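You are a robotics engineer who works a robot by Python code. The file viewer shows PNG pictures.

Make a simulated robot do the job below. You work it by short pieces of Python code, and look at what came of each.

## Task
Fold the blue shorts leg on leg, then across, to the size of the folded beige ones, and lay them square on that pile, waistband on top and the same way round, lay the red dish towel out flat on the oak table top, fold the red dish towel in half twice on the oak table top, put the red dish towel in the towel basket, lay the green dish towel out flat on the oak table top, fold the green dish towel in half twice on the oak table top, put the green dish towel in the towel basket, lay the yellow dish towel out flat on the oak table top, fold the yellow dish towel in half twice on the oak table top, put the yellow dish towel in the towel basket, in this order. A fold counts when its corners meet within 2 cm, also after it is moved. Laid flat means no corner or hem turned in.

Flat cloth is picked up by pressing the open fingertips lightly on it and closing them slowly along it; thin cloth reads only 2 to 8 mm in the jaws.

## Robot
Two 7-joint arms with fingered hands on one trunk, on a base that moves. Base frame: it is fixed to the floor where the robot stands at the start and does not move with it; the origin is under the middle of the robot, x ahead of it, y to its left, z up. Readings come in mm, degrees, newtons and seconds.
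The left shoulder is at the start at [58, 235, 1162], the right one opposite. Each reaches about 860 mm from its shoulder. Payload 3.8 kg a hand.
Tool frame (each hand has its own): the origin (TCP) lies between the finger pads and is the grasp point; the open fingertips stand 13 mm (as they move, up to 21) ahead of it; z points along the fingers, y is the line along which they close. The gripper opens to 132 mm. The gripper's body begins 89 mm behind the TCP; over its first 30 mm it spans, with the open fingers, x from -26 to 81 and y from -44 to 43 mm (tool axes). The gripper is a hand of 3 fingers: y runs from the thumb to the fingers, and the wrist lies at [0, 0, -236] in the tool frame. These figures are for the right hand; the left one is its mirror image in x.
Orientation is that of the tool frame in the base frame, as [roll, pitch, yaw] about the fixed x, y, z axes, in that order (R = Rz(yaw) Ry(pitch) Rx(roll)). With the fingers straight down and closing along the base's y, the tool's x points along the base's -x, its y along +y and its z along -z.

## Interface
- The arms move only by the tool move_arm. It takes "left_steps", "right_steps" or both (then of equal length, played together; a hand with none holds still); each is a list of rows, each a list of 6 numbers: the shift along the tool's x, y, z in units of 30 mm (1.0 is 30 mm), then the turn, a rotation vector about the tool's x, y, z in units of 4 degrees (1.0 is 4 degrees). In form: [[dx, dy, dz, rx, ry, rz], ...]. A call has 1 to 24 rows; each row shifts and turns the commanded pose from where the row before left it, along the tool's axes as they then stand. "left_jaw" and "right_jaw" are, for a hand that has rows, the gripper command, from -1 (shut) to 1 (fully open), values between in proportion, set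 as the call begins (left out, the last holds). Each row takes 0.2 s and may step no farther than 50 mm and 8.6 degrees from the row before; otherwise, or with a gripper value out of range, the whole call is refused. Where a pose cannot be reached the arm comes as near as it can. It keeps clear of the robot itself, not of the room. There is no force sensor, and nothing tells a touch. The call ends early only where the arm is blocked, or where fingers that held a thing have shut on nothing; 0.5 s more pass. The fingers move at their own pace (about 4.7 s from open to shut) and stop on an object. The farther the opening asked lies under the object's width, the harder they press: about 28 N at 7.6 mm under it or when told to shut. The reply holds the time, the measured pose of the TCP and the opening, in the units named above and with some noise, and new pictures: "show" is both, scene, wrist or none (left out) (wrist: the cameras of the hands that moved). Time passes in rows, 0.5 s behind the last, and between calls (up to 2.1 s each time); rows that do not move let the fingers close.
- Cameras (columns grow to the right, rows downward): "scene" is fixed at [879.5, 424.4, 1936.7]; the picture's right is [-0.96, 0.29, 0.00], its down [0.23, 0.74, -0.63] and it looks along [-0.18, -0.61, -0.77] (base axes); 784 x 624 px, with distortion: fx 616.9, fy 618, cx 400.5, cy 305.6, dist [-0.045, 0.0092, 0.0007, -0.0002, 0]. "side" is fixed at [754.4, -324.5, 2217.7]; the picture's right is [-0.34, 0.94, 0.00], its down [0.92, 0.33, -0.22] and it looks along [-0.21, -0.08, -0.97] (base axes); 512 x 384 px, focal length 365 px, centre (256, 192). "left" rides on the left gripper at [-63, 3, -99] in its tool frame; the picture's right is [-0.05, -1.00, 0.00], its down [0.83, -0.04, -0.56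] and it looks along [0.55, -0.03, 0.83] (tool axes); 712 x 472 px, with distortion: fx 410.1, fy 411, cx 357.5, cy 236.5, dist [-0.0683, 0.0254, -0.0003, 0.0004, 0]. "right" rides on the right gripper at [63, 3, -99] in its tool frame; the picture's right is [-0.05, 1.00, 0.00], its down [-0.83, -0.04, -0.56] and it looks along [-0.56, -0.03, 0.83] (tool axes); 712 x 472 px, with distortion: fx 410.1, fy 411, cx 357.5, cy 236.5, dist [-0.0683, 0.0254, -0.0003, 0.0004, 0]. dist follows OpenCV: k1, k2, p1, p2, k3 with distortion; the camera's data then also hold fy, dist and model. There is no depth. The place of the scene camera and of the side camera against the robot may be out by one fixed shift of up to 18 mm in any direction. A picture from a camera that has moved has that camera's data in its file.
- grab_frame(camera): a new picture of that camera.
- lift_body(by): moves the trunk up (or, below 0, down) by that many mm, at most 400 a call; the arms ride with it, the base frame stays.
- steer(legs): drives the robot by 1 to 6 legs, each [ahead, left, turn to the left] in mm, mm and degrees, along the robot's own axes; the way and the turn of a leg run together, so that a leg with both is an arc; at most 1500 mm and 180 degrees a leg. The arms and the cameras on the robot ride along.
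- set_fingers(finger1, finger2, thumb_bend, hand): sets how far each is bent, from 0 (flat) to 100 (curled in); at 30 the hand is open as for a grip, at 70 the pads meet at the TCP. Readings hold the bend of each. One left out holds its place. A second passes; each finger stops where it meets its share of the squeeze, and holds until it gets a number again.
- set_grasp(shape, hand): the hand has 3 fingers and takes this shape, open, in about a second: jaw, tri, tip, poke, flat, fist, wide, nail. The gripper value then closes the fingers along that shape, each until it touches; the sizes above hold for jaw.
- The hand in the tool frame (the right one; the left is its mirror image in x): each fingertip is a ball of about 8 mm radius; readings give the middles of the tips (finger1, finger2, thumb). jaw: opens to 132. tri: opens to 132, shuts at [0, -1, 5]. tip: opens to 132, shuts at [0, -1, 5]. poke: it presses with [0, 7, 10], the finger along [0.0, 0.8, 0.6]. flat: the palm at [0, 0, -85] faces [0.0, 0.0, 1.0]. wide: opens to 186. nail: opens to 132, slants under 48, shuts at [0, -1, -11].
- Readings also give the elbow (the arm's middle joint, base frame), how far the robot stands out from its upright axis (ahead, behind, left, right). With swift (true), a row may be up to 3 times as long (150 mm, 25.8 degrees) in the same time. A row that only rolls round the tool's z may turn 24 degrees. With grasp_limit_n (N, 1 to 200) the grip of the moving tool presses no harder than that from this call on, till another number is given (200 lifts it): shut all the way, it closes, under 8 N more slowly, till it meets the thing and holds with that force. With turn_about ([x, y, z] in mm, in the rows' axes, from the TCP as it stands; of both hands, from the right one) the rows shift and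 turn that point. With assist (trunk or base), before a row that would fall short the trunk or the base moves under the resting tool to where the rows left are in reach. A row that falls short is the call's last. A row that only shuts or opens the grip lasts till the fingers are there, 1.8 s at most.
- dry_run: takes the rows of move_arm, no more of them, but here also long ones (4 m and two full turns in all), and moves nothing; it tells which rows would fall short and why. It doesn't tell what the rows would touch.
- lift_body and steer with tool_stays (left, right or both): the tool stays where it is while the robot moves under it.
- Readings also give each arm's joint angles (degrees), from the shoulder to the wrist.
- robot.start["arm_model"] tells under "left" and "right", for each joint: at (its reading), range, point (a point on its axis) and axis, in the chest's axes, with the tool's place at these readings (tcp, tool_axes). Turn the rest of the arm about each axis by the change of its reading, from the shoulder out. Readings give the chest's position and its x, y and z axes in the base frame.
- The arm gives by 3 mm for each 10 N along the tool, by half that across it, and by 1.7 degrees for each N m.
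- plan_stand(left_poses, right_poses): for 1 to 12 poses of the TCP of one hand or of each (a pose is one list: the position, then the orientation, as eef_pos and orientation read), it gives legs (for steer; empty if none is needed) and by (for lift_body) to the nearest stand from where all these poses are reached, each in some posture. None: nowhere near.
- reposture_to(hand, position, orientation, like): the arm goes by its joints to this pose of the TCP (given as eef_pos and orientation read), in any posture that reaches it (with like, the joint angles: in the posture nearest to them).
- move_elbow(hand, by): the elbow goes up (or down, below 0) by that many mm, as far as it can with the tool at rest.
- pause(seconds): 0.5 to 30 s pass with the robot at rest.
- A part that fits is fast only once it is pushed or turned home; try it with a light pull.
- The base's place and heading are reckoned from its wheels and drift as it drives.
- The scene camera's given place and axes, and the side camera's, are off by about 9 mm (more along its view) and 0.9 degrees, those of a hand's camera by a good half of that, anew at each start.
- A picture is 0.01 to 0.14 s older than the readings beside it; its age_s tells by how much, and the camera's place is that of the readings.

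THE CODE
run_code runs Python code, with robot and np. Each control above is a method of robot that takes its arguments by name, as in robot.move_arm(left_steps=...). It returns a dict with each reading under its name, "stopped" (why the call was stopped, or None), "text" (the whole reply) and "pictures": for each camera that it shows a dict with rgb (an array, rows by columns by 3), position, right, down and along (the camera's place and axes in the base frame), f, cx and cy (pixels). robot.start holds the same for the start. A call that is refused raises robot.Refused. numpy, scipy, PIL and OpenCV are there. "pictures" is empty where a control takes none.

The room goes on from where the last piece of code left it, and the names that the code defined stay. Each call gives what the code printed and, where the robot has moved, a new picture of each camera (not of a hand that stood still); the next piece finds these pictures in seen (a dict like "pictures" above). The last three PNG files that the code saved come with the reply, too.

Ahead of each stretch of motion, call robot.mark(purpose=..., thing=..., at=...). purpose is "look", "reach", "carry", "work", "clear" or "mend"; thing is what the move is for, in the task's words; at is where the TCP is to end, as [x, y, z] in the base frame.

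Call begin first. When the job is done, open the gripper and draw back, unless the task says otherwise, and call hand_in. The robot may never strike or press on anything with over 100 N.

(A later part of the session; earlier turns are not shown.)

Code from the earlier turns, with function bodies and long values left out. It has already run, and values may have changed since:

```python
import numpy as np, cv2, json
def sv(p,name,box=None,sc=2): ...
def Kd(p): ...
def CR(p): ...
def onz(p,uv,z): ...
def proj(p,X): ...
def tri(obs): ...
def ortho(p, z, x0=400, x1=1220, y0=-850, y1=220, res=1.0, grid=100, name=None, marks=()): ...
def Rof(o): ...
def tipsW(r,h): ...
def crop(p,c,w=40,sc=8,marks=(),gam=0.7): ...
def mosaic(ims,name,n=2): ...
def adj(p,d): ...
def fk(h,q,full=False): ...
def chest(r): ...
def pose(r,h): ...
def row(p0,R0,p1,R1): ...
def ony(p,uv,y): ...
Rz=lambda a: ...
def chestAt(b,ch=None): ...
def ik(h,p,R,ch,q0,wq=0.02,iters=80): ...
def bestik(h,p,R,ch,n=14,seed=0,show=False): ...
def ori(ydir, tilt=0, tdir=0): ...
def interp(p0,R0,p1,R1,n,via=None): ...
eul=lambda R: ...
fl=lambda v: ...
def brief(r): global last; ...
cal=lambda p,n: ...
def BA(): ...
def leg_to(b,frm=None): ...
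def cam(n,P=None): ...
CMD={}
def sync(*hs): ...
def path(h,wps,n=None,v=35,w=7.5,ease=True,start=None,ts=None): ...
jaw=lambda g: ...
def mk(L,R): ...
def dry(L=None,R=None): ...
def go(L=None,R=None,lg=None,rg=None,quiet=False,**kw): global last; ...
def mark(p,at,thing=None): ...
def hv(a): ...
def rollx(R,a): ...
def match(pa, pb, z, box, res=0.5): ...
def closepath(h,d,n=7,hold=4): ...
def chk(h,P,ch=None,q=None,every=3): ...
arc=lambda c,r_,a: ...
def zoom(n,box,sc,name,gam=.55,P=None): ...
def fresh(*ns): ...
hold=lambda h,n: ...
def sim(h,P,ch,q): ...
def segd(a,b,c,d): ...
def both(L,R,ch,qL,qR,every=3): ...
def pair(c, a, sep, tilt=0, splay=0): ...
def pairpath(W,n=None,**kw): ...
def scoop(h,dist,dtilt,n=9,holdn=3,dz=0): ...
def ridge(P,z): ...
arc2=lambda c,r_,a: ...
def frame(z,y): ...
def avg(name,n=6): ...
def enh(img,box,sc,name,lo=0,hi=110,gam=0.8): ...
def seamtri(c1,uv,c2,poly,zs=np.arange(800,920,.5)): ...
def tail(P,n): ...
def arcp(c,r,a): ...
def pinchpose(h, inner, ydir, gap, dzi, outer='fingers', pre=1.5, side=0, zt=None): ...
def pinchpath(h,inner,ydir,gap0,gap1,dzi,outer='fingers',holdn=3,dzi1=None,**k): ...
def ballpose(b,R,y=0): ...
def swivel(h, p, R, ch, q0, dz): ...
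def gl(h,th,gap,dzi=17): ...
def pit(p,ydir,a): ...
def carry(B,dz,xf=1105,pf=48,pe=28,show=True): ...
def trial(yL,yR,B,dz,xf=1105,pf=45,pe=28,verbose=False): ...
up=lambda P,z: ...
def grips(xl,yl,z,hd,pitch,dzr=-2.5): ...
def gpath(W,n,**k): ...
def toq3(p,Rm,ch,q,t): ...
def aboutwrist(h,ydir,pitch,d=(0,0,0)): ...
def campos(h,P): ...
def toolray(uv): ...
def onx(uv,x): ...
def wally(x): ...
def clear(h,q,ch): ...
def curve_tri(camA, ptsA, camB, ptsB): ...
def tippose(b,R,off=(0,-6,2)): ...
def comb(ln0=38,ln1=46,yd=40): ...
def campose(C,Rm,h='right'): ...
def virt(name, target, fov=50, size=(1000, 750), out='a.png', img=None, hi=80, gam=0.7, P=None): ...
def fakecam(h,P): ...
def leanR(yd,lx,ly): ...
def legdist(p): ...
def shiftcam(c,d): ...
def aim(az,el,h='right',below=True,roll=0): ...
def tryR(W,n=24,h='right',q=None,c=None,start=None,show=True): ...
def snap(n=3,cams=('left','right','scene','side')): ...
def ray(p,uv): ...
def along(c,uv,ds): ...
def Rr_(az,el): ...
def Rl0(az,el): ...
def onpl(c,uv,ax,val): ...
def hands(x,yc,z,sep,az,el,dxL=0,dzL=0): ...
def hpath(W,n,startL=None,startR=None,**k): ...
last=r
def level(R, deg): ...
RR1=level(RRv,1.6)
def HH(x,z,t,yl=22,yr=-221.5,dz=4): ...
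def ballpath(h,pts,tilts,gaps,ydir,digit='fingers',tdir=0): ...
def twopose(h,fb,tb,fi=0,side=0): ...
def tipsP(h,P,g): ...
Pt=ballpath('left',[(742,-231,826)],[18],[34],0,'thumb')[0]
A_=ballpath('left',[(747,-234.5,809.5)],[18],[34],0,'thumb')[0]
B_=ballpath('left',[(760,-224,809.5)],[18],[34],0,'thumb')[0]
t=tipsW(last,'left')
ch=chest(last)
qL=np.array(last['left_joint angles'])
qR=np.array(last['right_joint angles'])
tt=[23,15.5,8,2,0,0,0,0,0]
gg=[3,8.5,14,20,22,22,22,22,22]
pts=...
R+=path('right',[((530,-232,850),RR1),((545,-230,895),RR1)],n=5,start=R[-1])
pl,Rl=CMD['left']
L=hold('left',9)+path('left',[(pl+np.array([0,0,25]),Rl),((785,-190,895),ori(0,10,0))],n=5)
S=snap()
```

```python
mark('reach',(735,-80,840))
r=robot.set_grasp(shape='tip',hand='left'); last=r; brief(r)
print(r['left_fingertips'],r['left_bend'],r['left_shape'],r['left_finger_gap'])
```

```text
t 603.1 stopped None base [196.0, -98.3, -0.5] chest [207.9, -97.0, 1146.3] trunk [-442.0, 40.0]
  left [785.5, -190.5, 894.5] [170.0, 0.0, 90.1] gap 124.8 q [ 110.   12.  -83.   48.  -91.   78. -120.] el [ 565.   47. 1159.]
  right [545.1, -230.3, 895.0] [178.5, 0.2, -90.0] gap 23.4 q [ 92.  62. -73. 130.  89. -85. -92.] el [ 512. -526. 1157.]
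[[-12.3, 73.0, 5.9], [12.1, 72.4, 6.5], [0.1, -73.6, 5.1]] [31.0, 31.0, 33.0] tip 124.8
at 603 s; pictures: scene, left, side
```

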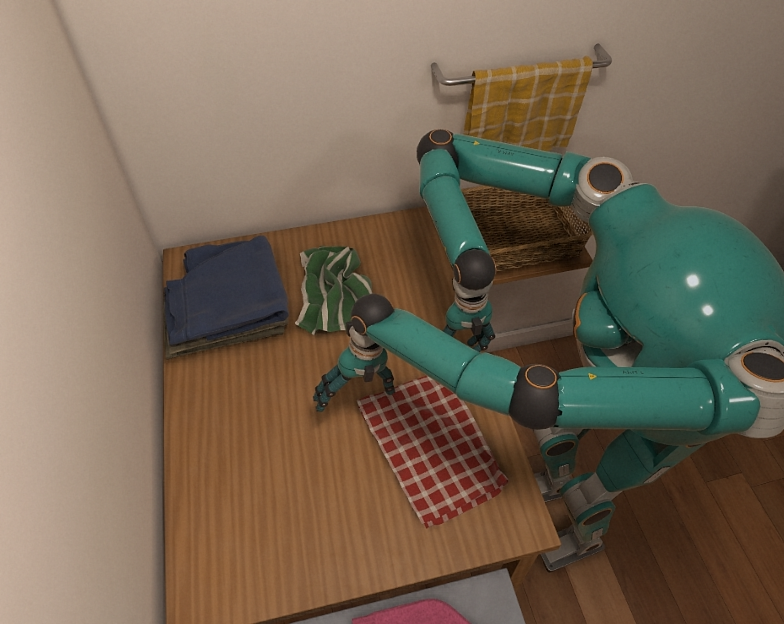

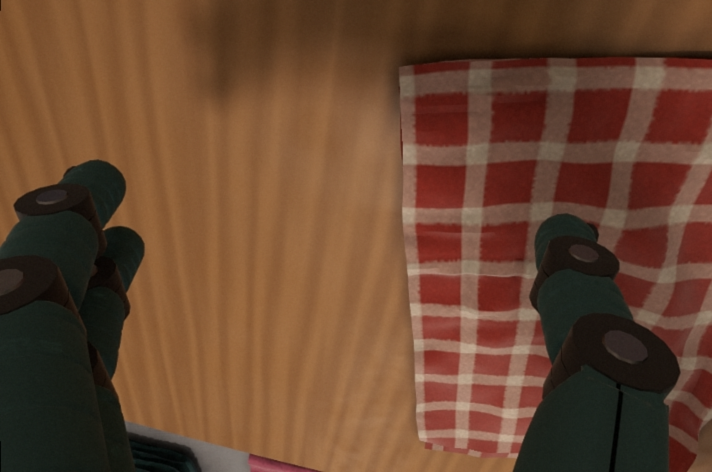

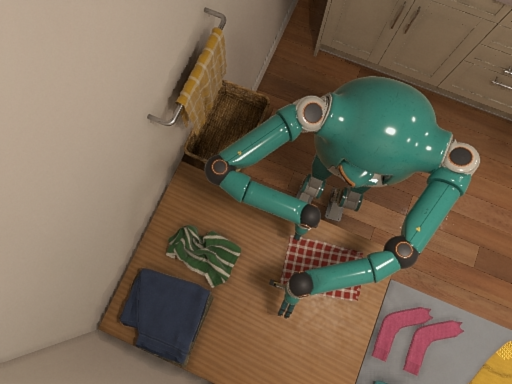

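```python
S=snap(6)
enh(S['right']['rgb'],(230,330,400,472),6,'a.png',gam=0.9)
enh(S['scene']['rgb'],(410,440,520,535),9,'b.png',gam=1.0,hi=255)
enh(S['left']['rgb'],(380,40,712,472),2.3,'c.png',gam=0.9,hi=255)
```

```text
at 603 s; pictures: a.png, b.png, c.png
```

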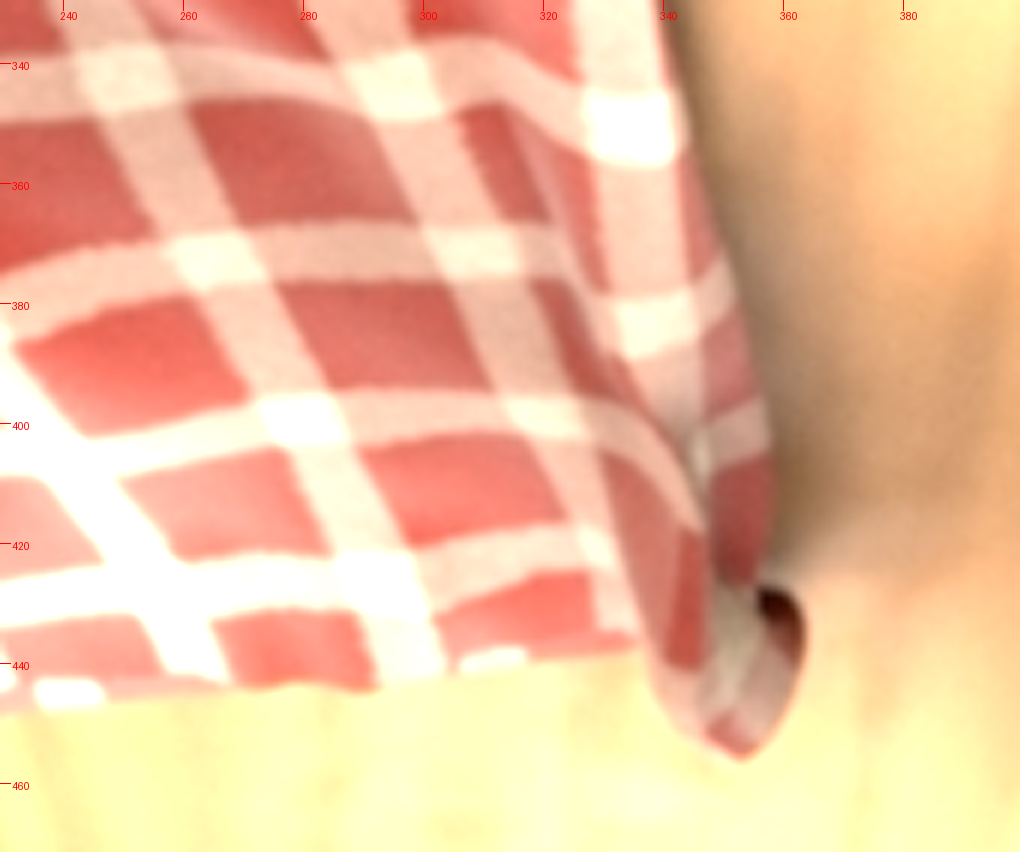

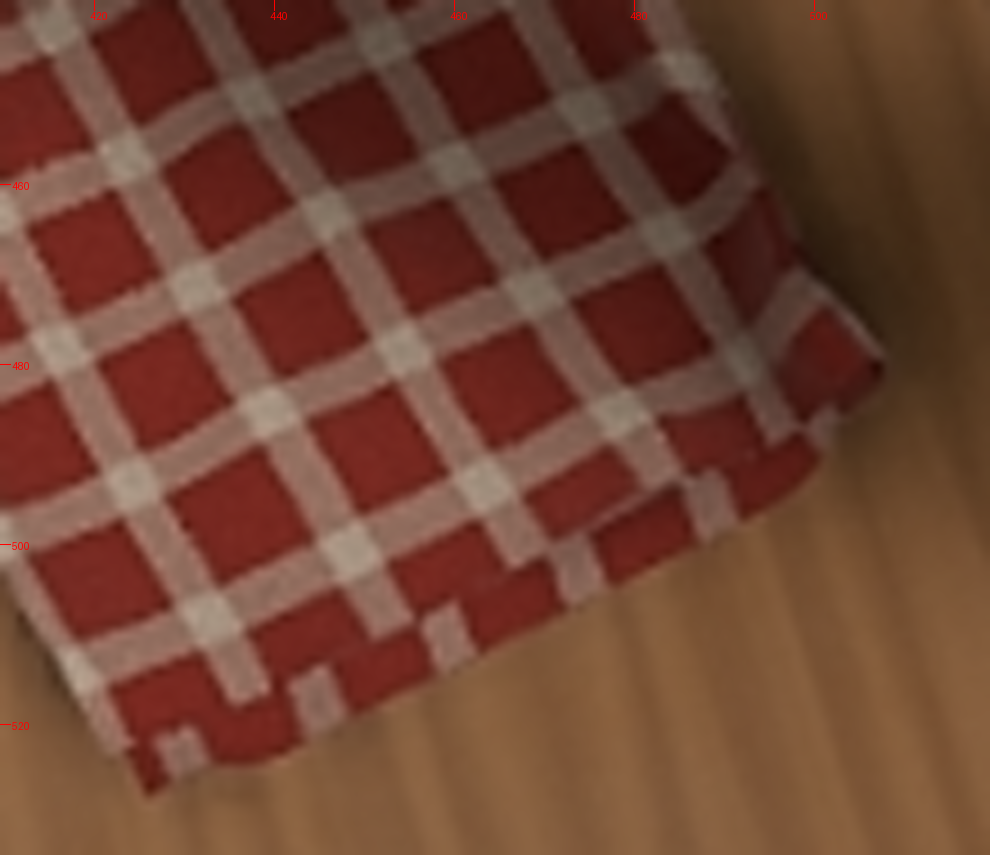

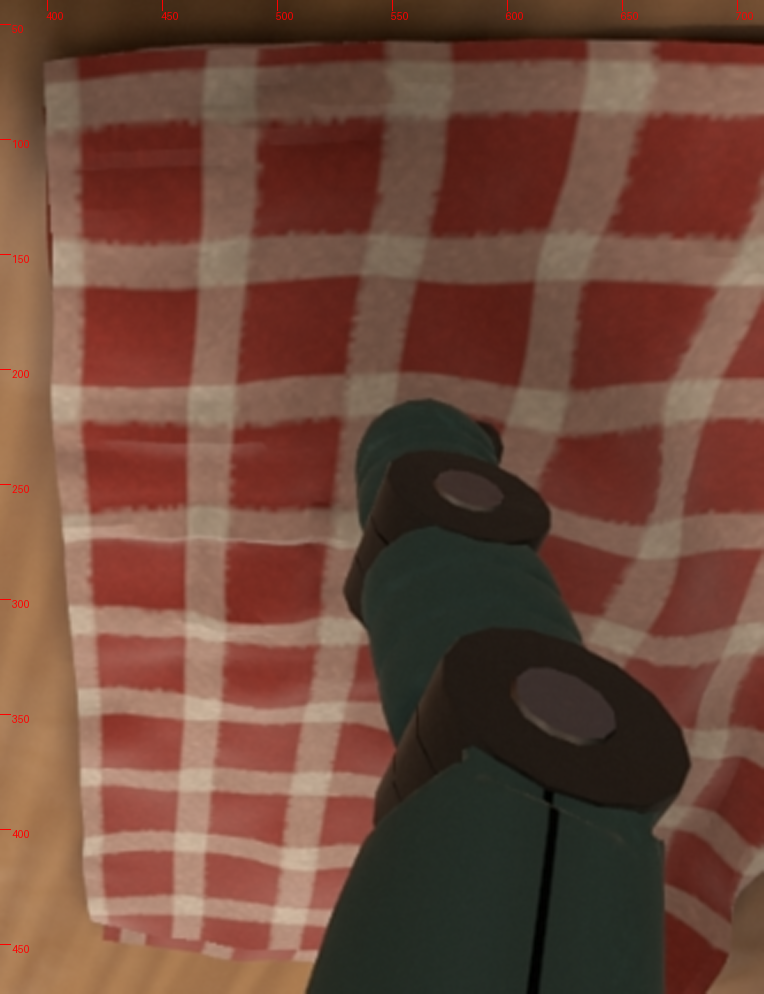

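```python
ch=chest(last); qL=np.array(last['left_joint angles']); qR=np.array(last['right_joint angles'])
P,g=twopose('left',(690,59.5,819),(588,26,824),0,5)
print(g)
L=path('left',[((700,-40,885),ori(12,4,0)),((645,40,850),P[1]),P],n=12)
chk('left',L)
if dry(L):
    mark('reach',P[0]); go(L,None,lg=g)
S=snap()
t=tipsW(last,'left');print(np.round(t,1),last['left_fingertips'],last['left_shape'])
ortho(S['left'],804,520,760,-40,130,0.25,10,'a.png',marks=t)
```

```text
90.30472835975006
   left 2 0 [ 752. -128.  893.] [ 108.   27.  -84.   71.  -91.   79. -107.] el [ 578.  131. 1169.]
   left 5 0 [711. -58. 887.] [104.  41. -84.  90. -91.  78. -97.] el [ 570.  210. 1173.]
   left 8 0 [665.  13. 870.] [101.  51. -85. 101. -89.  80. -89.] el [ 550.  269. 1172.]
   left 11 0 [637.  48. 826.] [ 96.  54. -88. 105. -91.  78. -84.] el [ 539.  292. 1153.]
every row is in reach
t 606.6 stopped None base [196.0, -98.3, -0.5] chest [208.0, -97.1, 1146.1] trunk [-442.0, 40.0]
  left [637.9, 47.6, 826.5] [-177.9, -5.2, 114.6] gap 87.0 q [ 97.  54. -88. 105. -91.  77. -84.] el [ 539.  292. 1154.]
  right [545.1, -230.2, 895.0] [178.5, 0.2, -90.0] gap 23.4 q [ 92.  62. -73. 130.  89. -85. -92.] el [ 512. -526. 1157.]
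  err left [ 0.6 -0.5  0.1] [-0.1 -0.   0.2] gap 87.0 tipz [818.2 821.1 824.9]
[[690.6  59.3 818.2]
 [680.3  80.9 821.1]
 [588.9  25.3 824.9]] [[-12.0, 53.0, 5.3], [12.1, 52.6, 4.6], [0.0, -53.7, 3.6]] tip
at 607 s; pictures: scene, left, side, a.png
```

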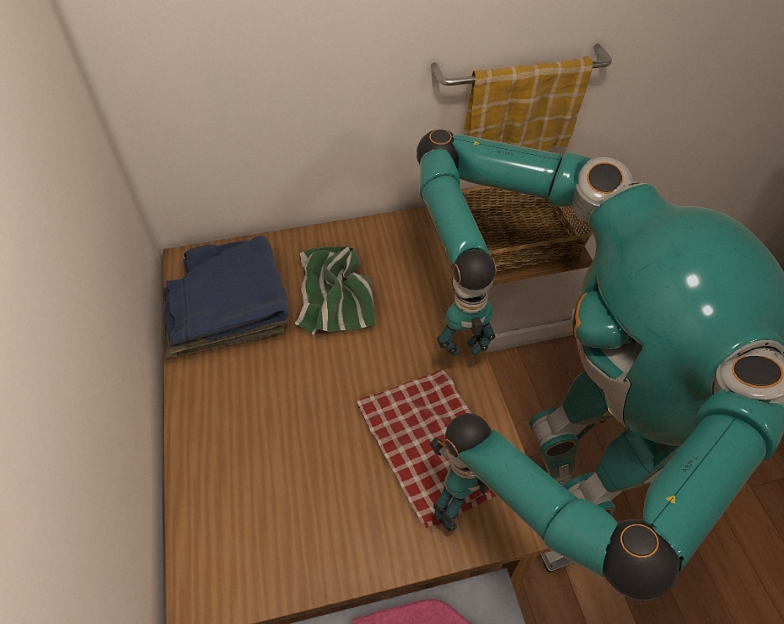

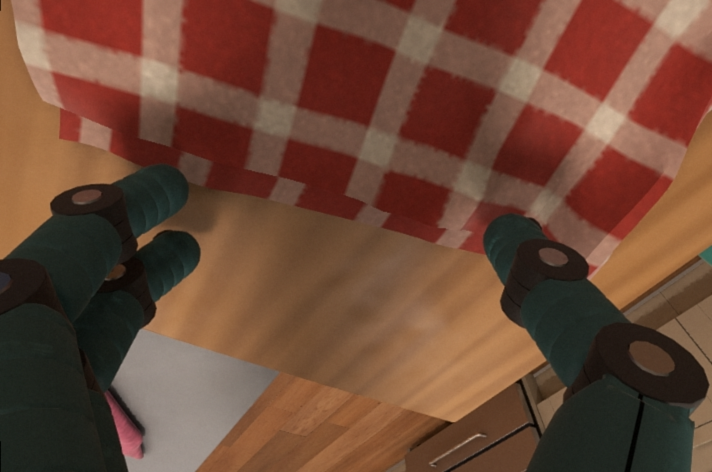

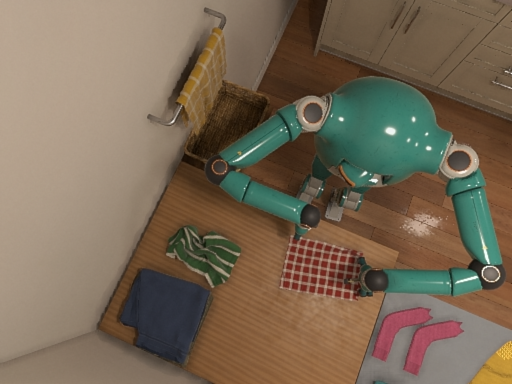

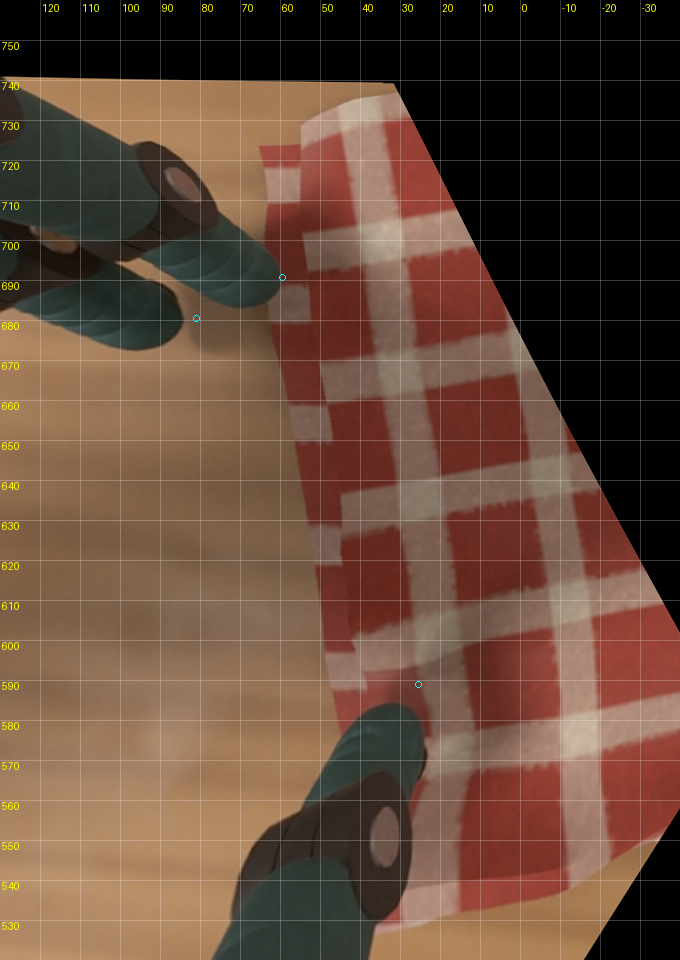

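```python
P0,g0=twopose('left',(696,57,808.2),(592,27,810.2),0,5)
P1,g1=twopose('left',(696,57,808.2),(579,27,810.2),0,5)
print(g0,g1)
mark('work',P1[0])
go(path('left',[P0],n=3,ease=False),None,quiet=True)
print(np.round(tipsW(last,'left'),1))
L=path('left',[P1],n=2,ease=False)
go(tail(L,1),None,lg=g1+1)
print(np.round(tipsW(last,'left'),1))
S=snap()
t=tipsW(last,'left')
ortho(S['left'],804,520,760,-40,130,0.25,10,'a.png',marks=t)
ortho(S['scene'],803,480,850,-290,110,0.5,50,'b.png')
```

```text
91.09182125050211 103.70399327809372
  err left [ 0.5 -1.1  2.6] [ 0.1 -0.3  0.2] gap 86.6 tipz [810.2 813.  813.3]
[[696.2  56.1 810.2]
 [686.7  78.  813. ]
 [593.2  25.9 813.3]]
t 608.6 stopped None base [196.0, -98.3, -0.5] chest [207.5, -97.2, 1146.2] trunk [-442.0, 40.0]
  left [636.3, 46.4, 816.1] [-179.8, -5.0, 110.0] gap 106.5 q [ 97.  54. -90. 106. -94.  76. -86.] el [ 541.  289. 1153.]
  right [544.9, -230.1, 895.0] [178.5, 0.3, -90.0] gap 23.4 q [ 92.  62. -73. 130.  89. -85. -92.] el [ 512. -526. 1157.]
  err left [ 0.2 -1.   2. ] [ 0.  -0.3 -0. ] gap 106.5 tipz [809.4 811.3 812.4]
[[700.7  57.5 809.4]
 [688.7  78.2 811.3]
 [577.6  25.6 812.4]]
at 609 s; pictures: scene, left, side, a.png, b.png
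```

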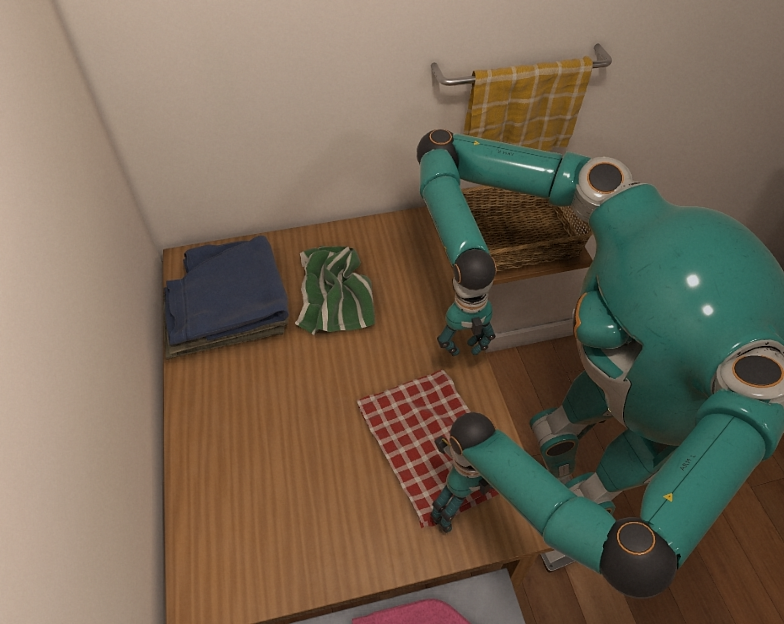

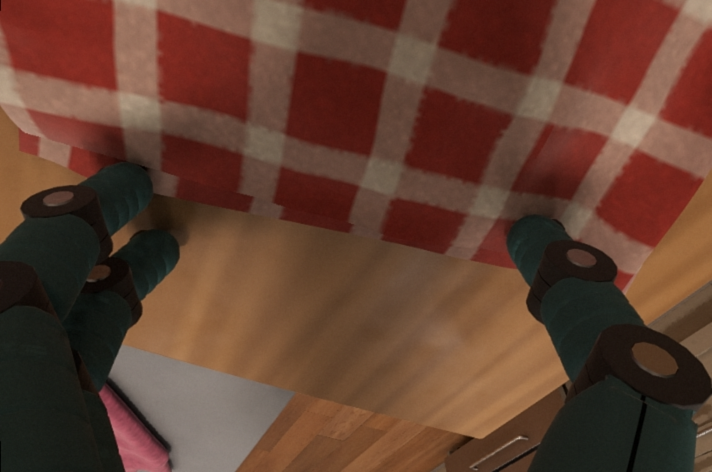

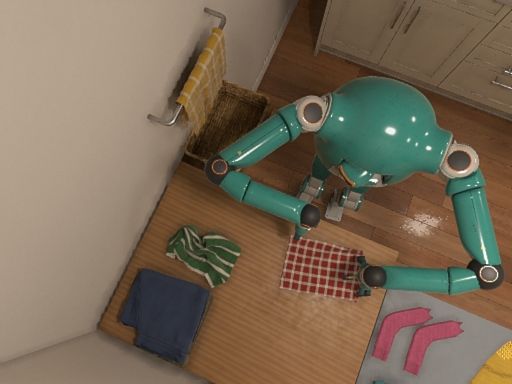

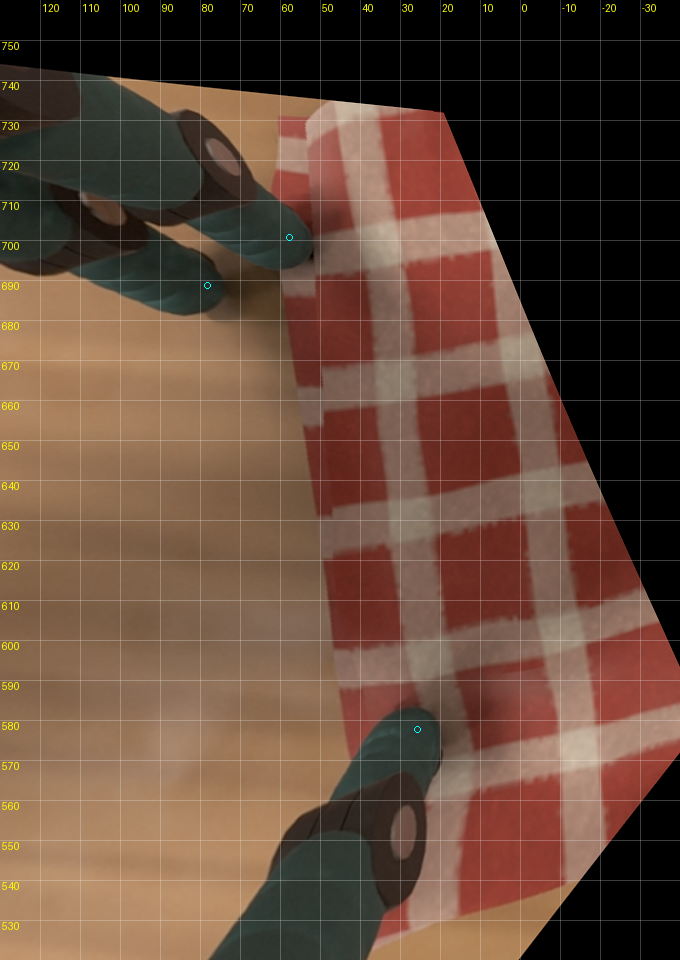

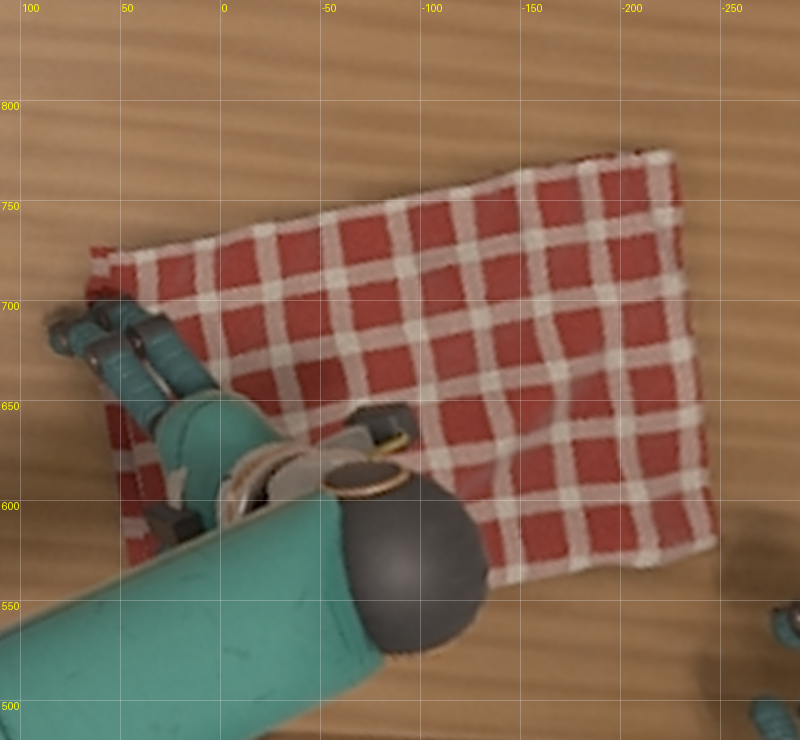

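```python
A_,g=twopose('left',(686,55,819),(563,24,815),0,5)
B_,g=twopose('left',(655,53,823),(532,22,814.5),0,5)
L=path('left',[A_,B_],n=5,ease=False)+path('left',[((590,30,850),B_[1]),((610,0,890),ori(25,0,0))],n=5,start=B_)
chk('left',L)
mark('work',L[-1][0]); go(L,None,lg=g)
S=snap()
ortho(S['left'],804,500,780,-60,130,0.3,10,'a.png')
ortho(S['scene'],803,480,850,-290,110,0.5,50,'b.png')
ortho(S['side'],803,480,850,-290,110,0.5,50,'c.png')
```

```text
left 2 0 [611.  44. 823.] [ 98.  55. -91. 115. -98.  76. -78.] el [ 538.  294. 1160.]
   left 5 0 [590.  39. 833.] [  99.   56.  -91.  120. -100.   77.  -72.] el [ 537.  294. 1166.]
   left 8 0 [604.   6. 883.] [103.  55. -85. 117. -90.  78. -72.] el [ 540.  287. 1186.]
   left 9 0 [610.  -0. 890.] [103.  55. -85. 115. -89.  78. -73.] el [ 541.  284. 1188.]
t 611.7 stopped None base [196.0, -98.3, -0.5] chest [207.8, -97.0, 1146.4] trunk [-442.0, 40.0]
  left [609.5, 0.2, 888.8] [-179.8, 0.0, 115.0] gap 109.6 q [103.  55. -85. 115. -89.  78. -73.] el [ 541.  285. 1187.]
  right [545.2, -230.0, 894.9] [178.5, 0.2, -90.0] gap 23.4 q [ 92.  62. -73. 130.  89. -85. -92.] el [ 511. -526. 1157.]
  err left [-0.5  0.2 -1.2] [-0.1  0.2 -0. ] gap 109.6 tipz [883.2 883.5 885. ]
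at 612 s; pictures: scene, left, side, a.png, b.png, c.png
```

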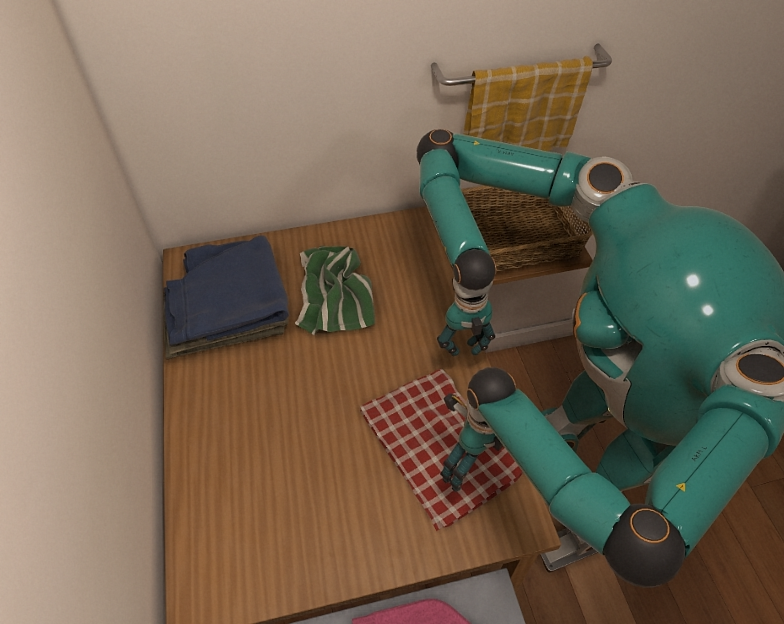

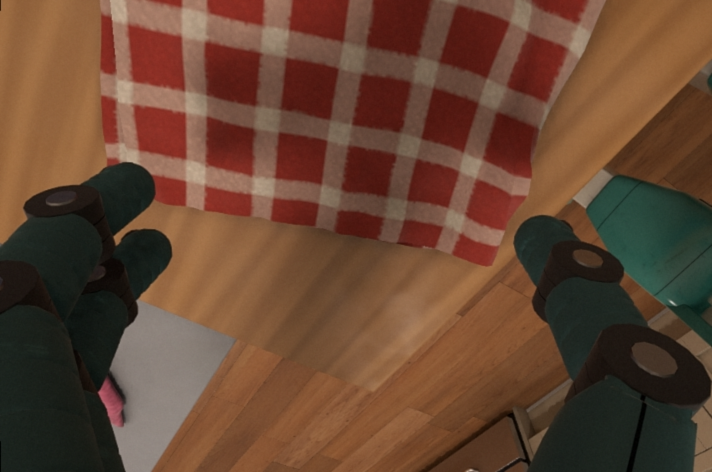

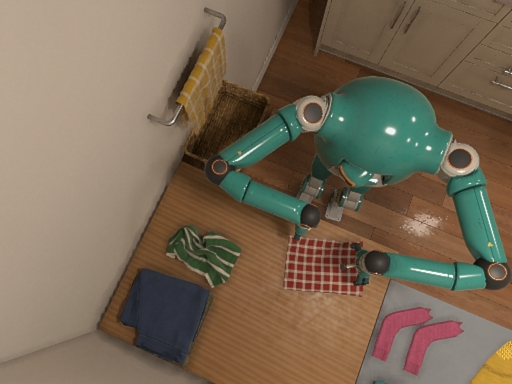

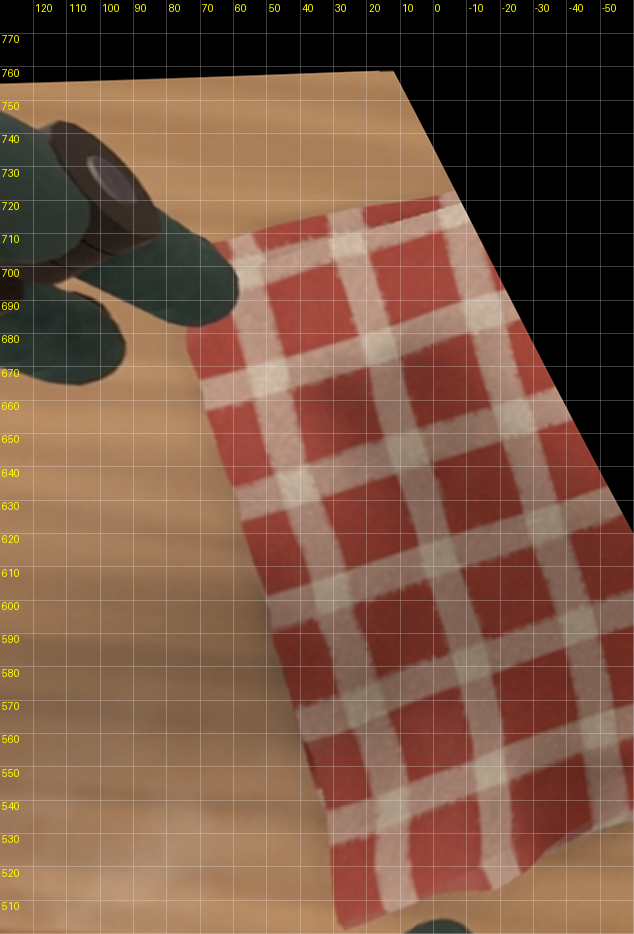

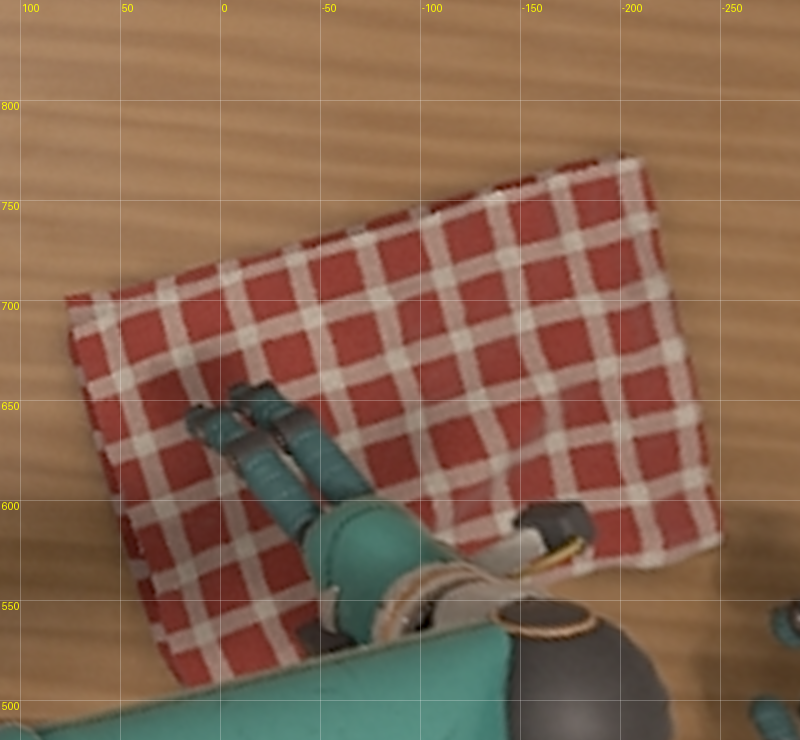

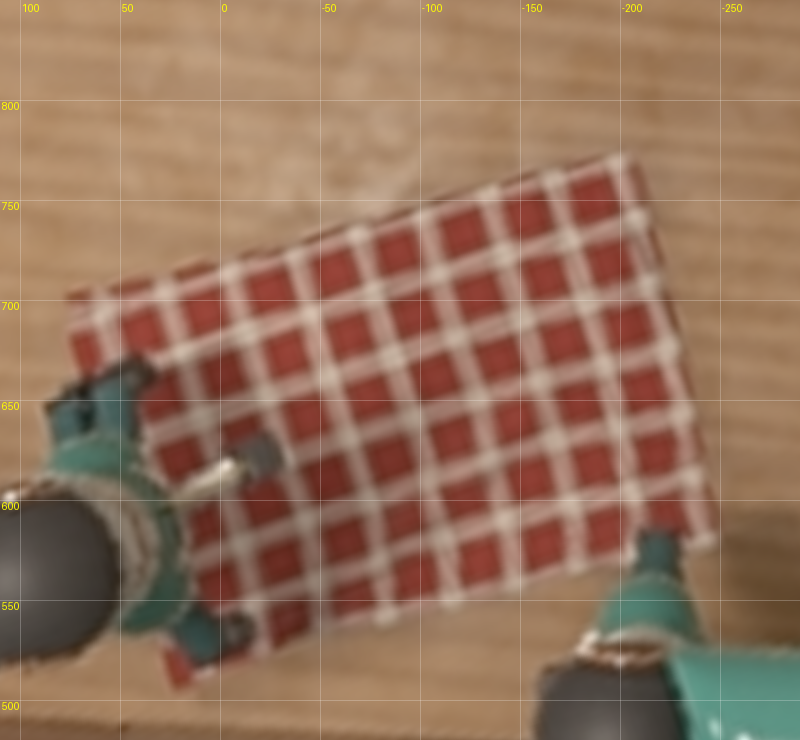

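```python
p0=robot.start['pictures']
enh(p0['side']['rgb'],(170,70,290,190),8,'a.png',hi=200)
enh(S['scene']['rgb'],(425,170,605,300),5.5,'b.png',hi=160)
enh(p0['scene']['rgb'],(425,170,605,300),5.5,'c.png',hi=160)
```

```text
at 612 s; pictures: a.png, b.png, c.png
```

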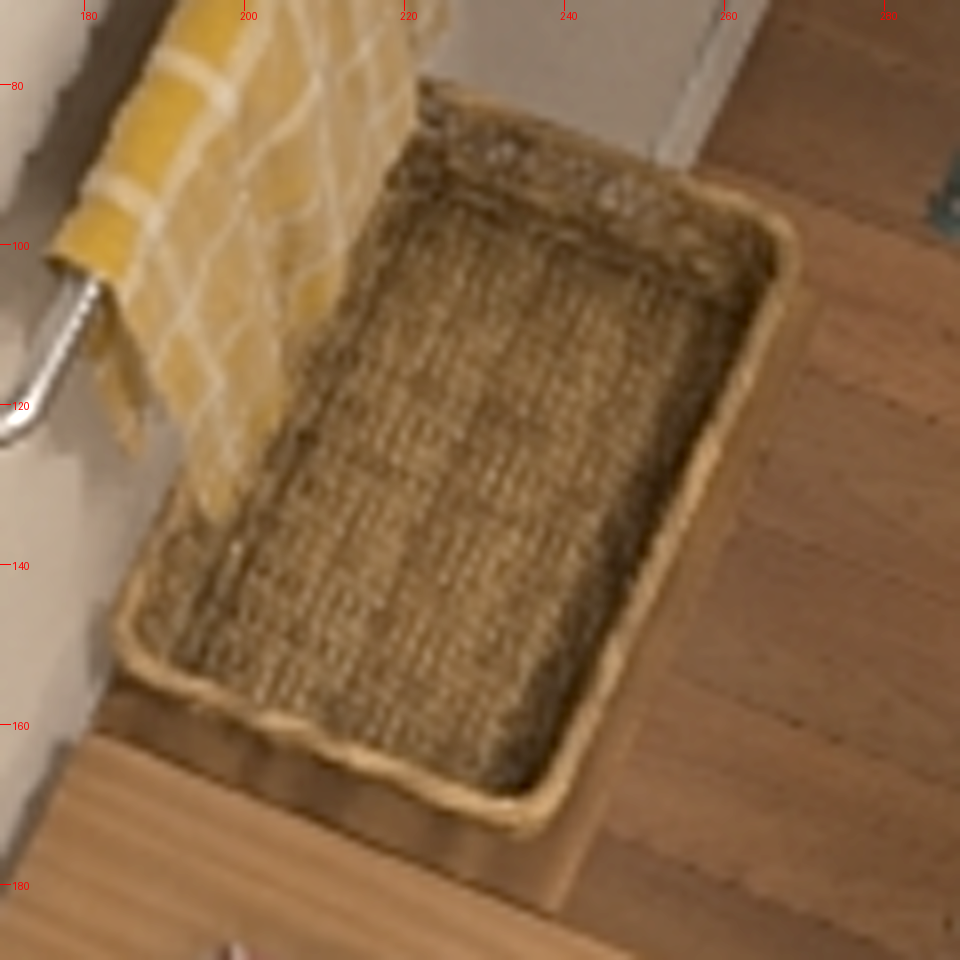

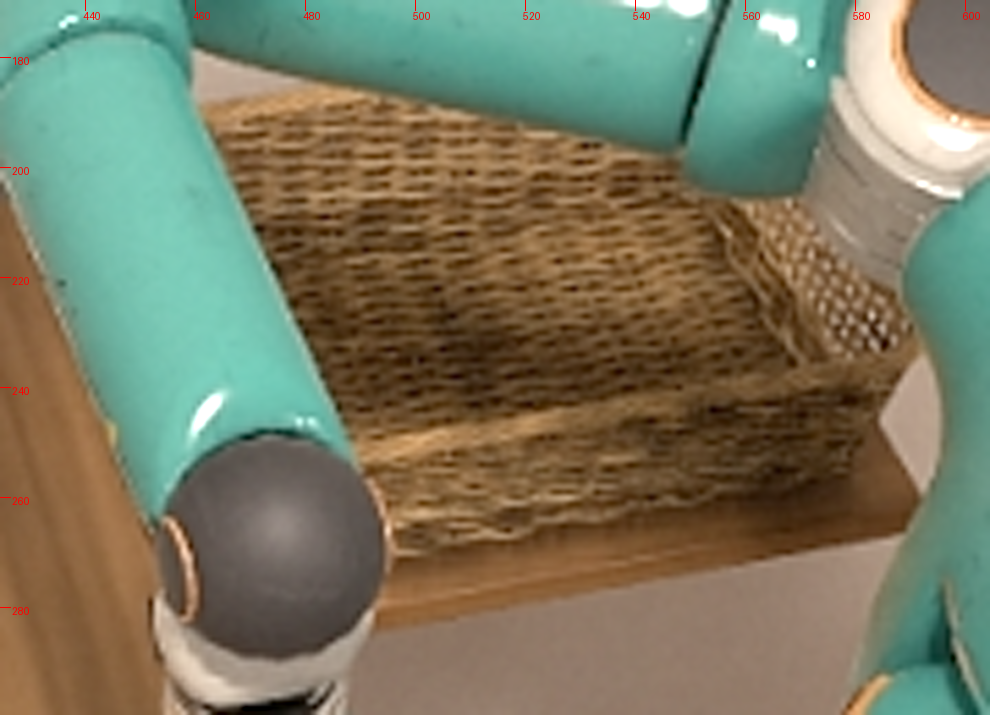

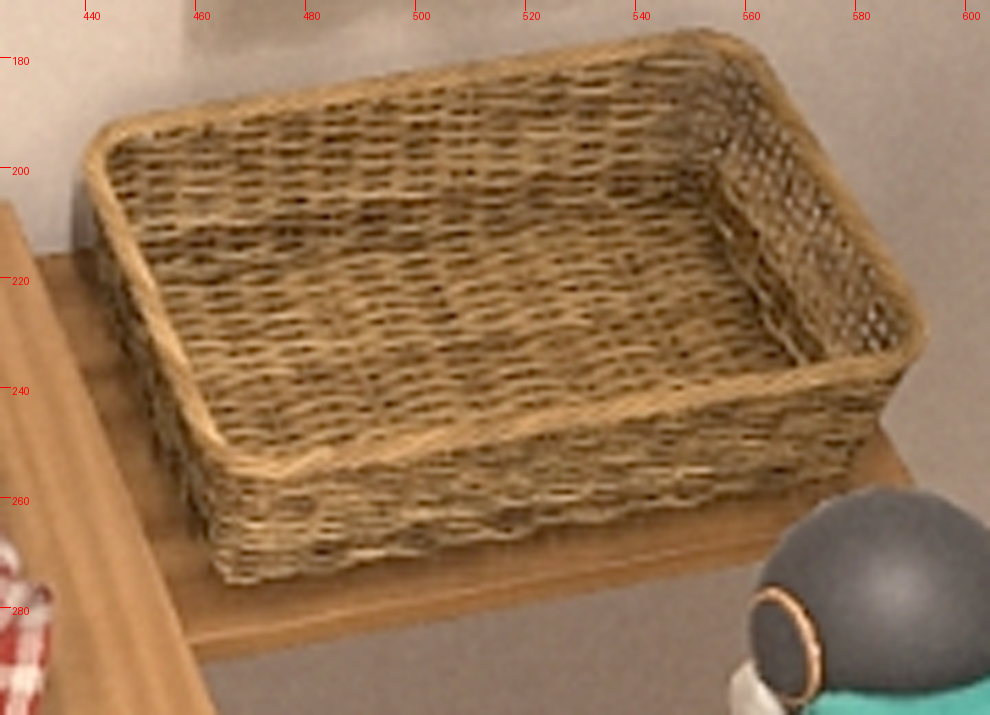

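```python
cs0=cam('scene',p0); cd0=cam('side',p0)
def A2(u,v): return (170+u/8-.5,70+v/8-.5)
def C2(u,v): return (425+u/5.5-.5,170+v/5.5-.5)
for nm,a,c in [('far-wall',(128,652),(103,143)),('far-front',(532,812),(243,463)),('near-front',(783,228),(912,347))]:
    print(nm,tri([(cd0,A2(*a)),(cs0,C2(*c))]))
ortho(cd0,838,40,480,-800,-460,0.5,50,'a.png')
ortho(cs0,838,40,480,-800,-460,0.5,50,'b.png')
ortho(cd0,745,40,480,-800,-460,0.5,50,'c.png')
```

```text
far-wall (array([ 410.5, -740. ,  842.8]), [1.2550515954860864, 1.2550515954860646])
far-front (array([ 418.2, -525.1,  838.8]), [0.6916570134452836, 0.6916570134453273])
near-front (array([  85.1, -516.5,  831.2]), [3.4716667509558623, 3.471666750955976])
at 612 s; pictures: a.png, b.png, c.png
```

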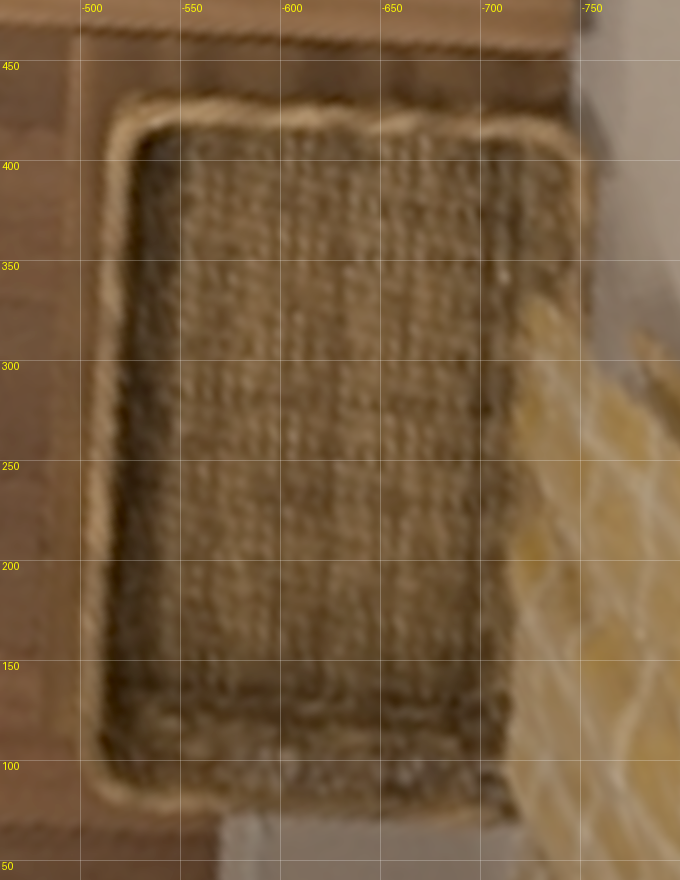

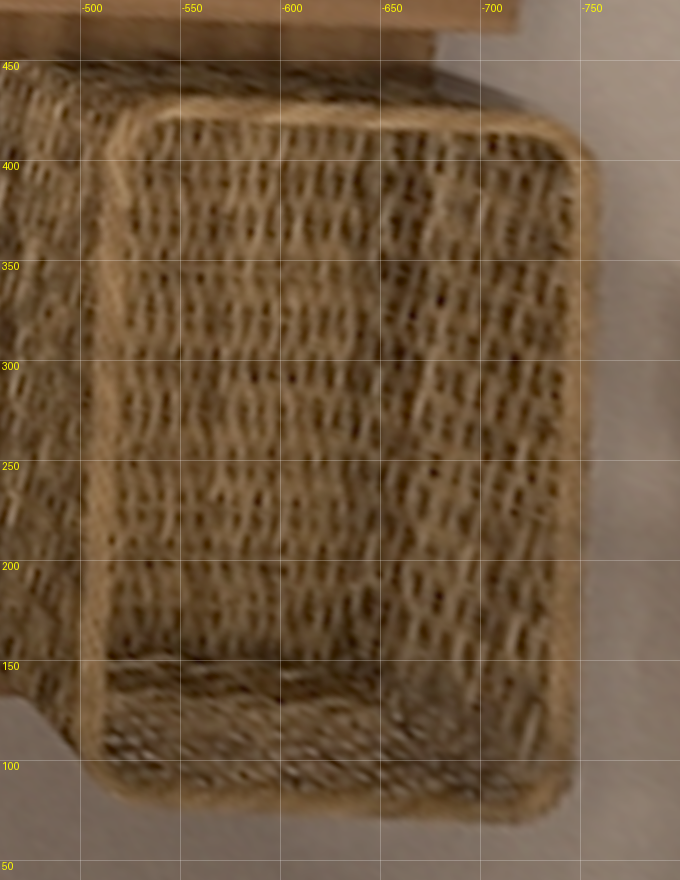

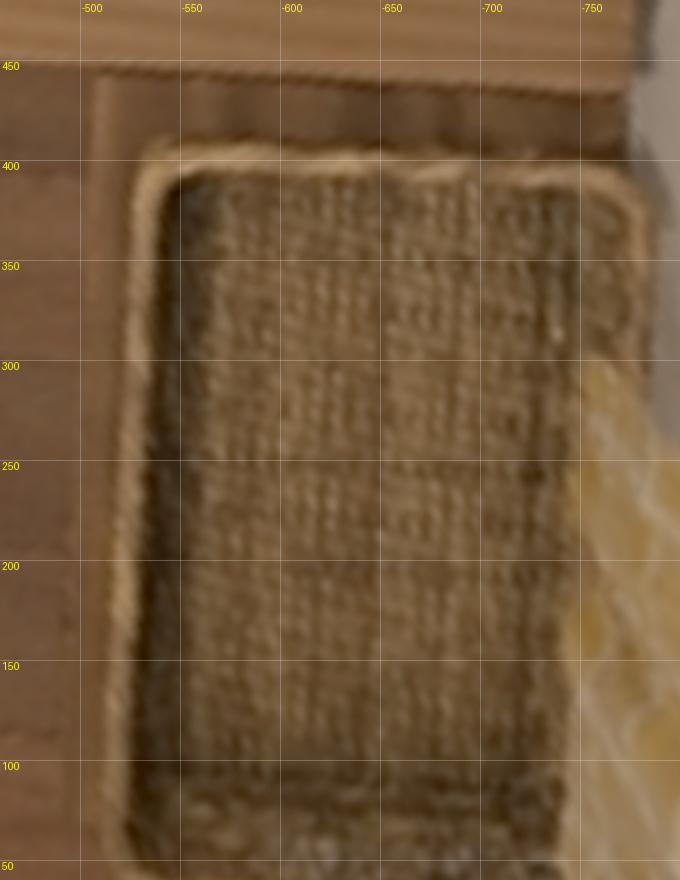

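```python
ch=chest(last); qL=np.array(last['left_joint angles']); qR=np.array(last['right_joint angles'])
R2=ori(103.6)
L=path('left',[((670,-30,890),ori(60)),((712,-79,836),R2)],n=13)
R=path('right',[((560,-170,885),ori(145)),((580,-111,835),R2)],n=13)
both(L,R,ch,qL,qR,3)
if dry(L,R):
    mark('reach',(646,-95,835)); go(L,R,lg=50,rg=50)
S=snap()
tl=tipsW(last,'left');tr=tipsW(last,'right');print(np.round(tl,1),np.round(tr,1),last['left_fingertips'])
ortho(S['left'],807,600,800,-200,40,0.3,20,'a.png',marks=tl)
ortho(S['right'],803,500,700,-230,10,0.3,20,'b.png',marks=tr)
```

```text
0 L 0 [617.  -2. 890.] [103.  54. -85. 113. -88.  78. -70.] R 0 [ 546. -224.  895.] [ 93.  60. -73. 129.  89. -85. -88.] elR [ 516. -520. 1156.] d 231
3 L 0 [653. -19. 890.] [104.  50. -85. 104. -87.  79. -56.] R 0 [ 554. -191.  890.] [ 94.  54. -74. 125.  87. -86. -66.] elR [ 535. -489. 1149.] d 197
6 L 0 [679. -38. 888.] [104.  45. -85.  95. -86.  79. -40.] R 0 [ 563. -160.  881.] [ 95.  48. -75. 121.  85. -86. -46.] elR [ 550. -458. 1138.] d 169
9 L 0 [700. -59. 865.] [104.  39. -86.  87. -87.  77. -23.] R 0 [ 572. -132.  860.] [ 94.  42. -76. 115.  82. -86. -27.] elR [ 558. -430. 1121.] d 148
12 L 0 [712. -79. 836.] [102.  34. -87.  80. -88.  75.  -9.] R 0 [ 580. -111.  835.] [ 92.  37. -77. 110.  79. -85. -12.] elR [ 562. -408. 1102.] d 132
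every row is in reach
t 615.3 stopped None base [196.0, -98.3, -0.5] chest [207.8, -97.0, 1146.4] trunk [-442.0, 40.0]
  left [711.8, -79.5, 836.0] [-179.8, 0.1, -166.5] gap 49.9 q [102.  34. -87.  80. -88.  75.  -9.] el [ 575.  177. 1146.]
  right [579.8, -110.9, 835.2] [-180.0, 0.0, -166.1] gap 49.9 q [ 92.  37. -78. 110.  79. -85. -12.] el [ 562. -408. 1104.]
  err left [-0.2 -0.5  0. ] [-0.2 -0.1 -0.1] gap 49.9 tipz [830.9 830.7 831.6]
  err right [-0.2  0.1  0.2] [-0.  -0.   0.3] gap 49.9 tipz [830.9 830.2 831.1]
[[ 715.4  -44.9  830.9]
 [ 692.6  -51.1  830.7]
 [ 720.1 -112.1  831.6]] [[ 559.8  -81.7  830.9]
 [ 583.3  -75.2  830.2]
 [ 588.4 -144.4  831.1]] [[-11.6, 32.8, 5.0], [12.1, 32.1, 5.2], [-0.5, -33.6, 4.5]]
at 615 s; pictures: scene, right, left, side, a.png, b.png
```

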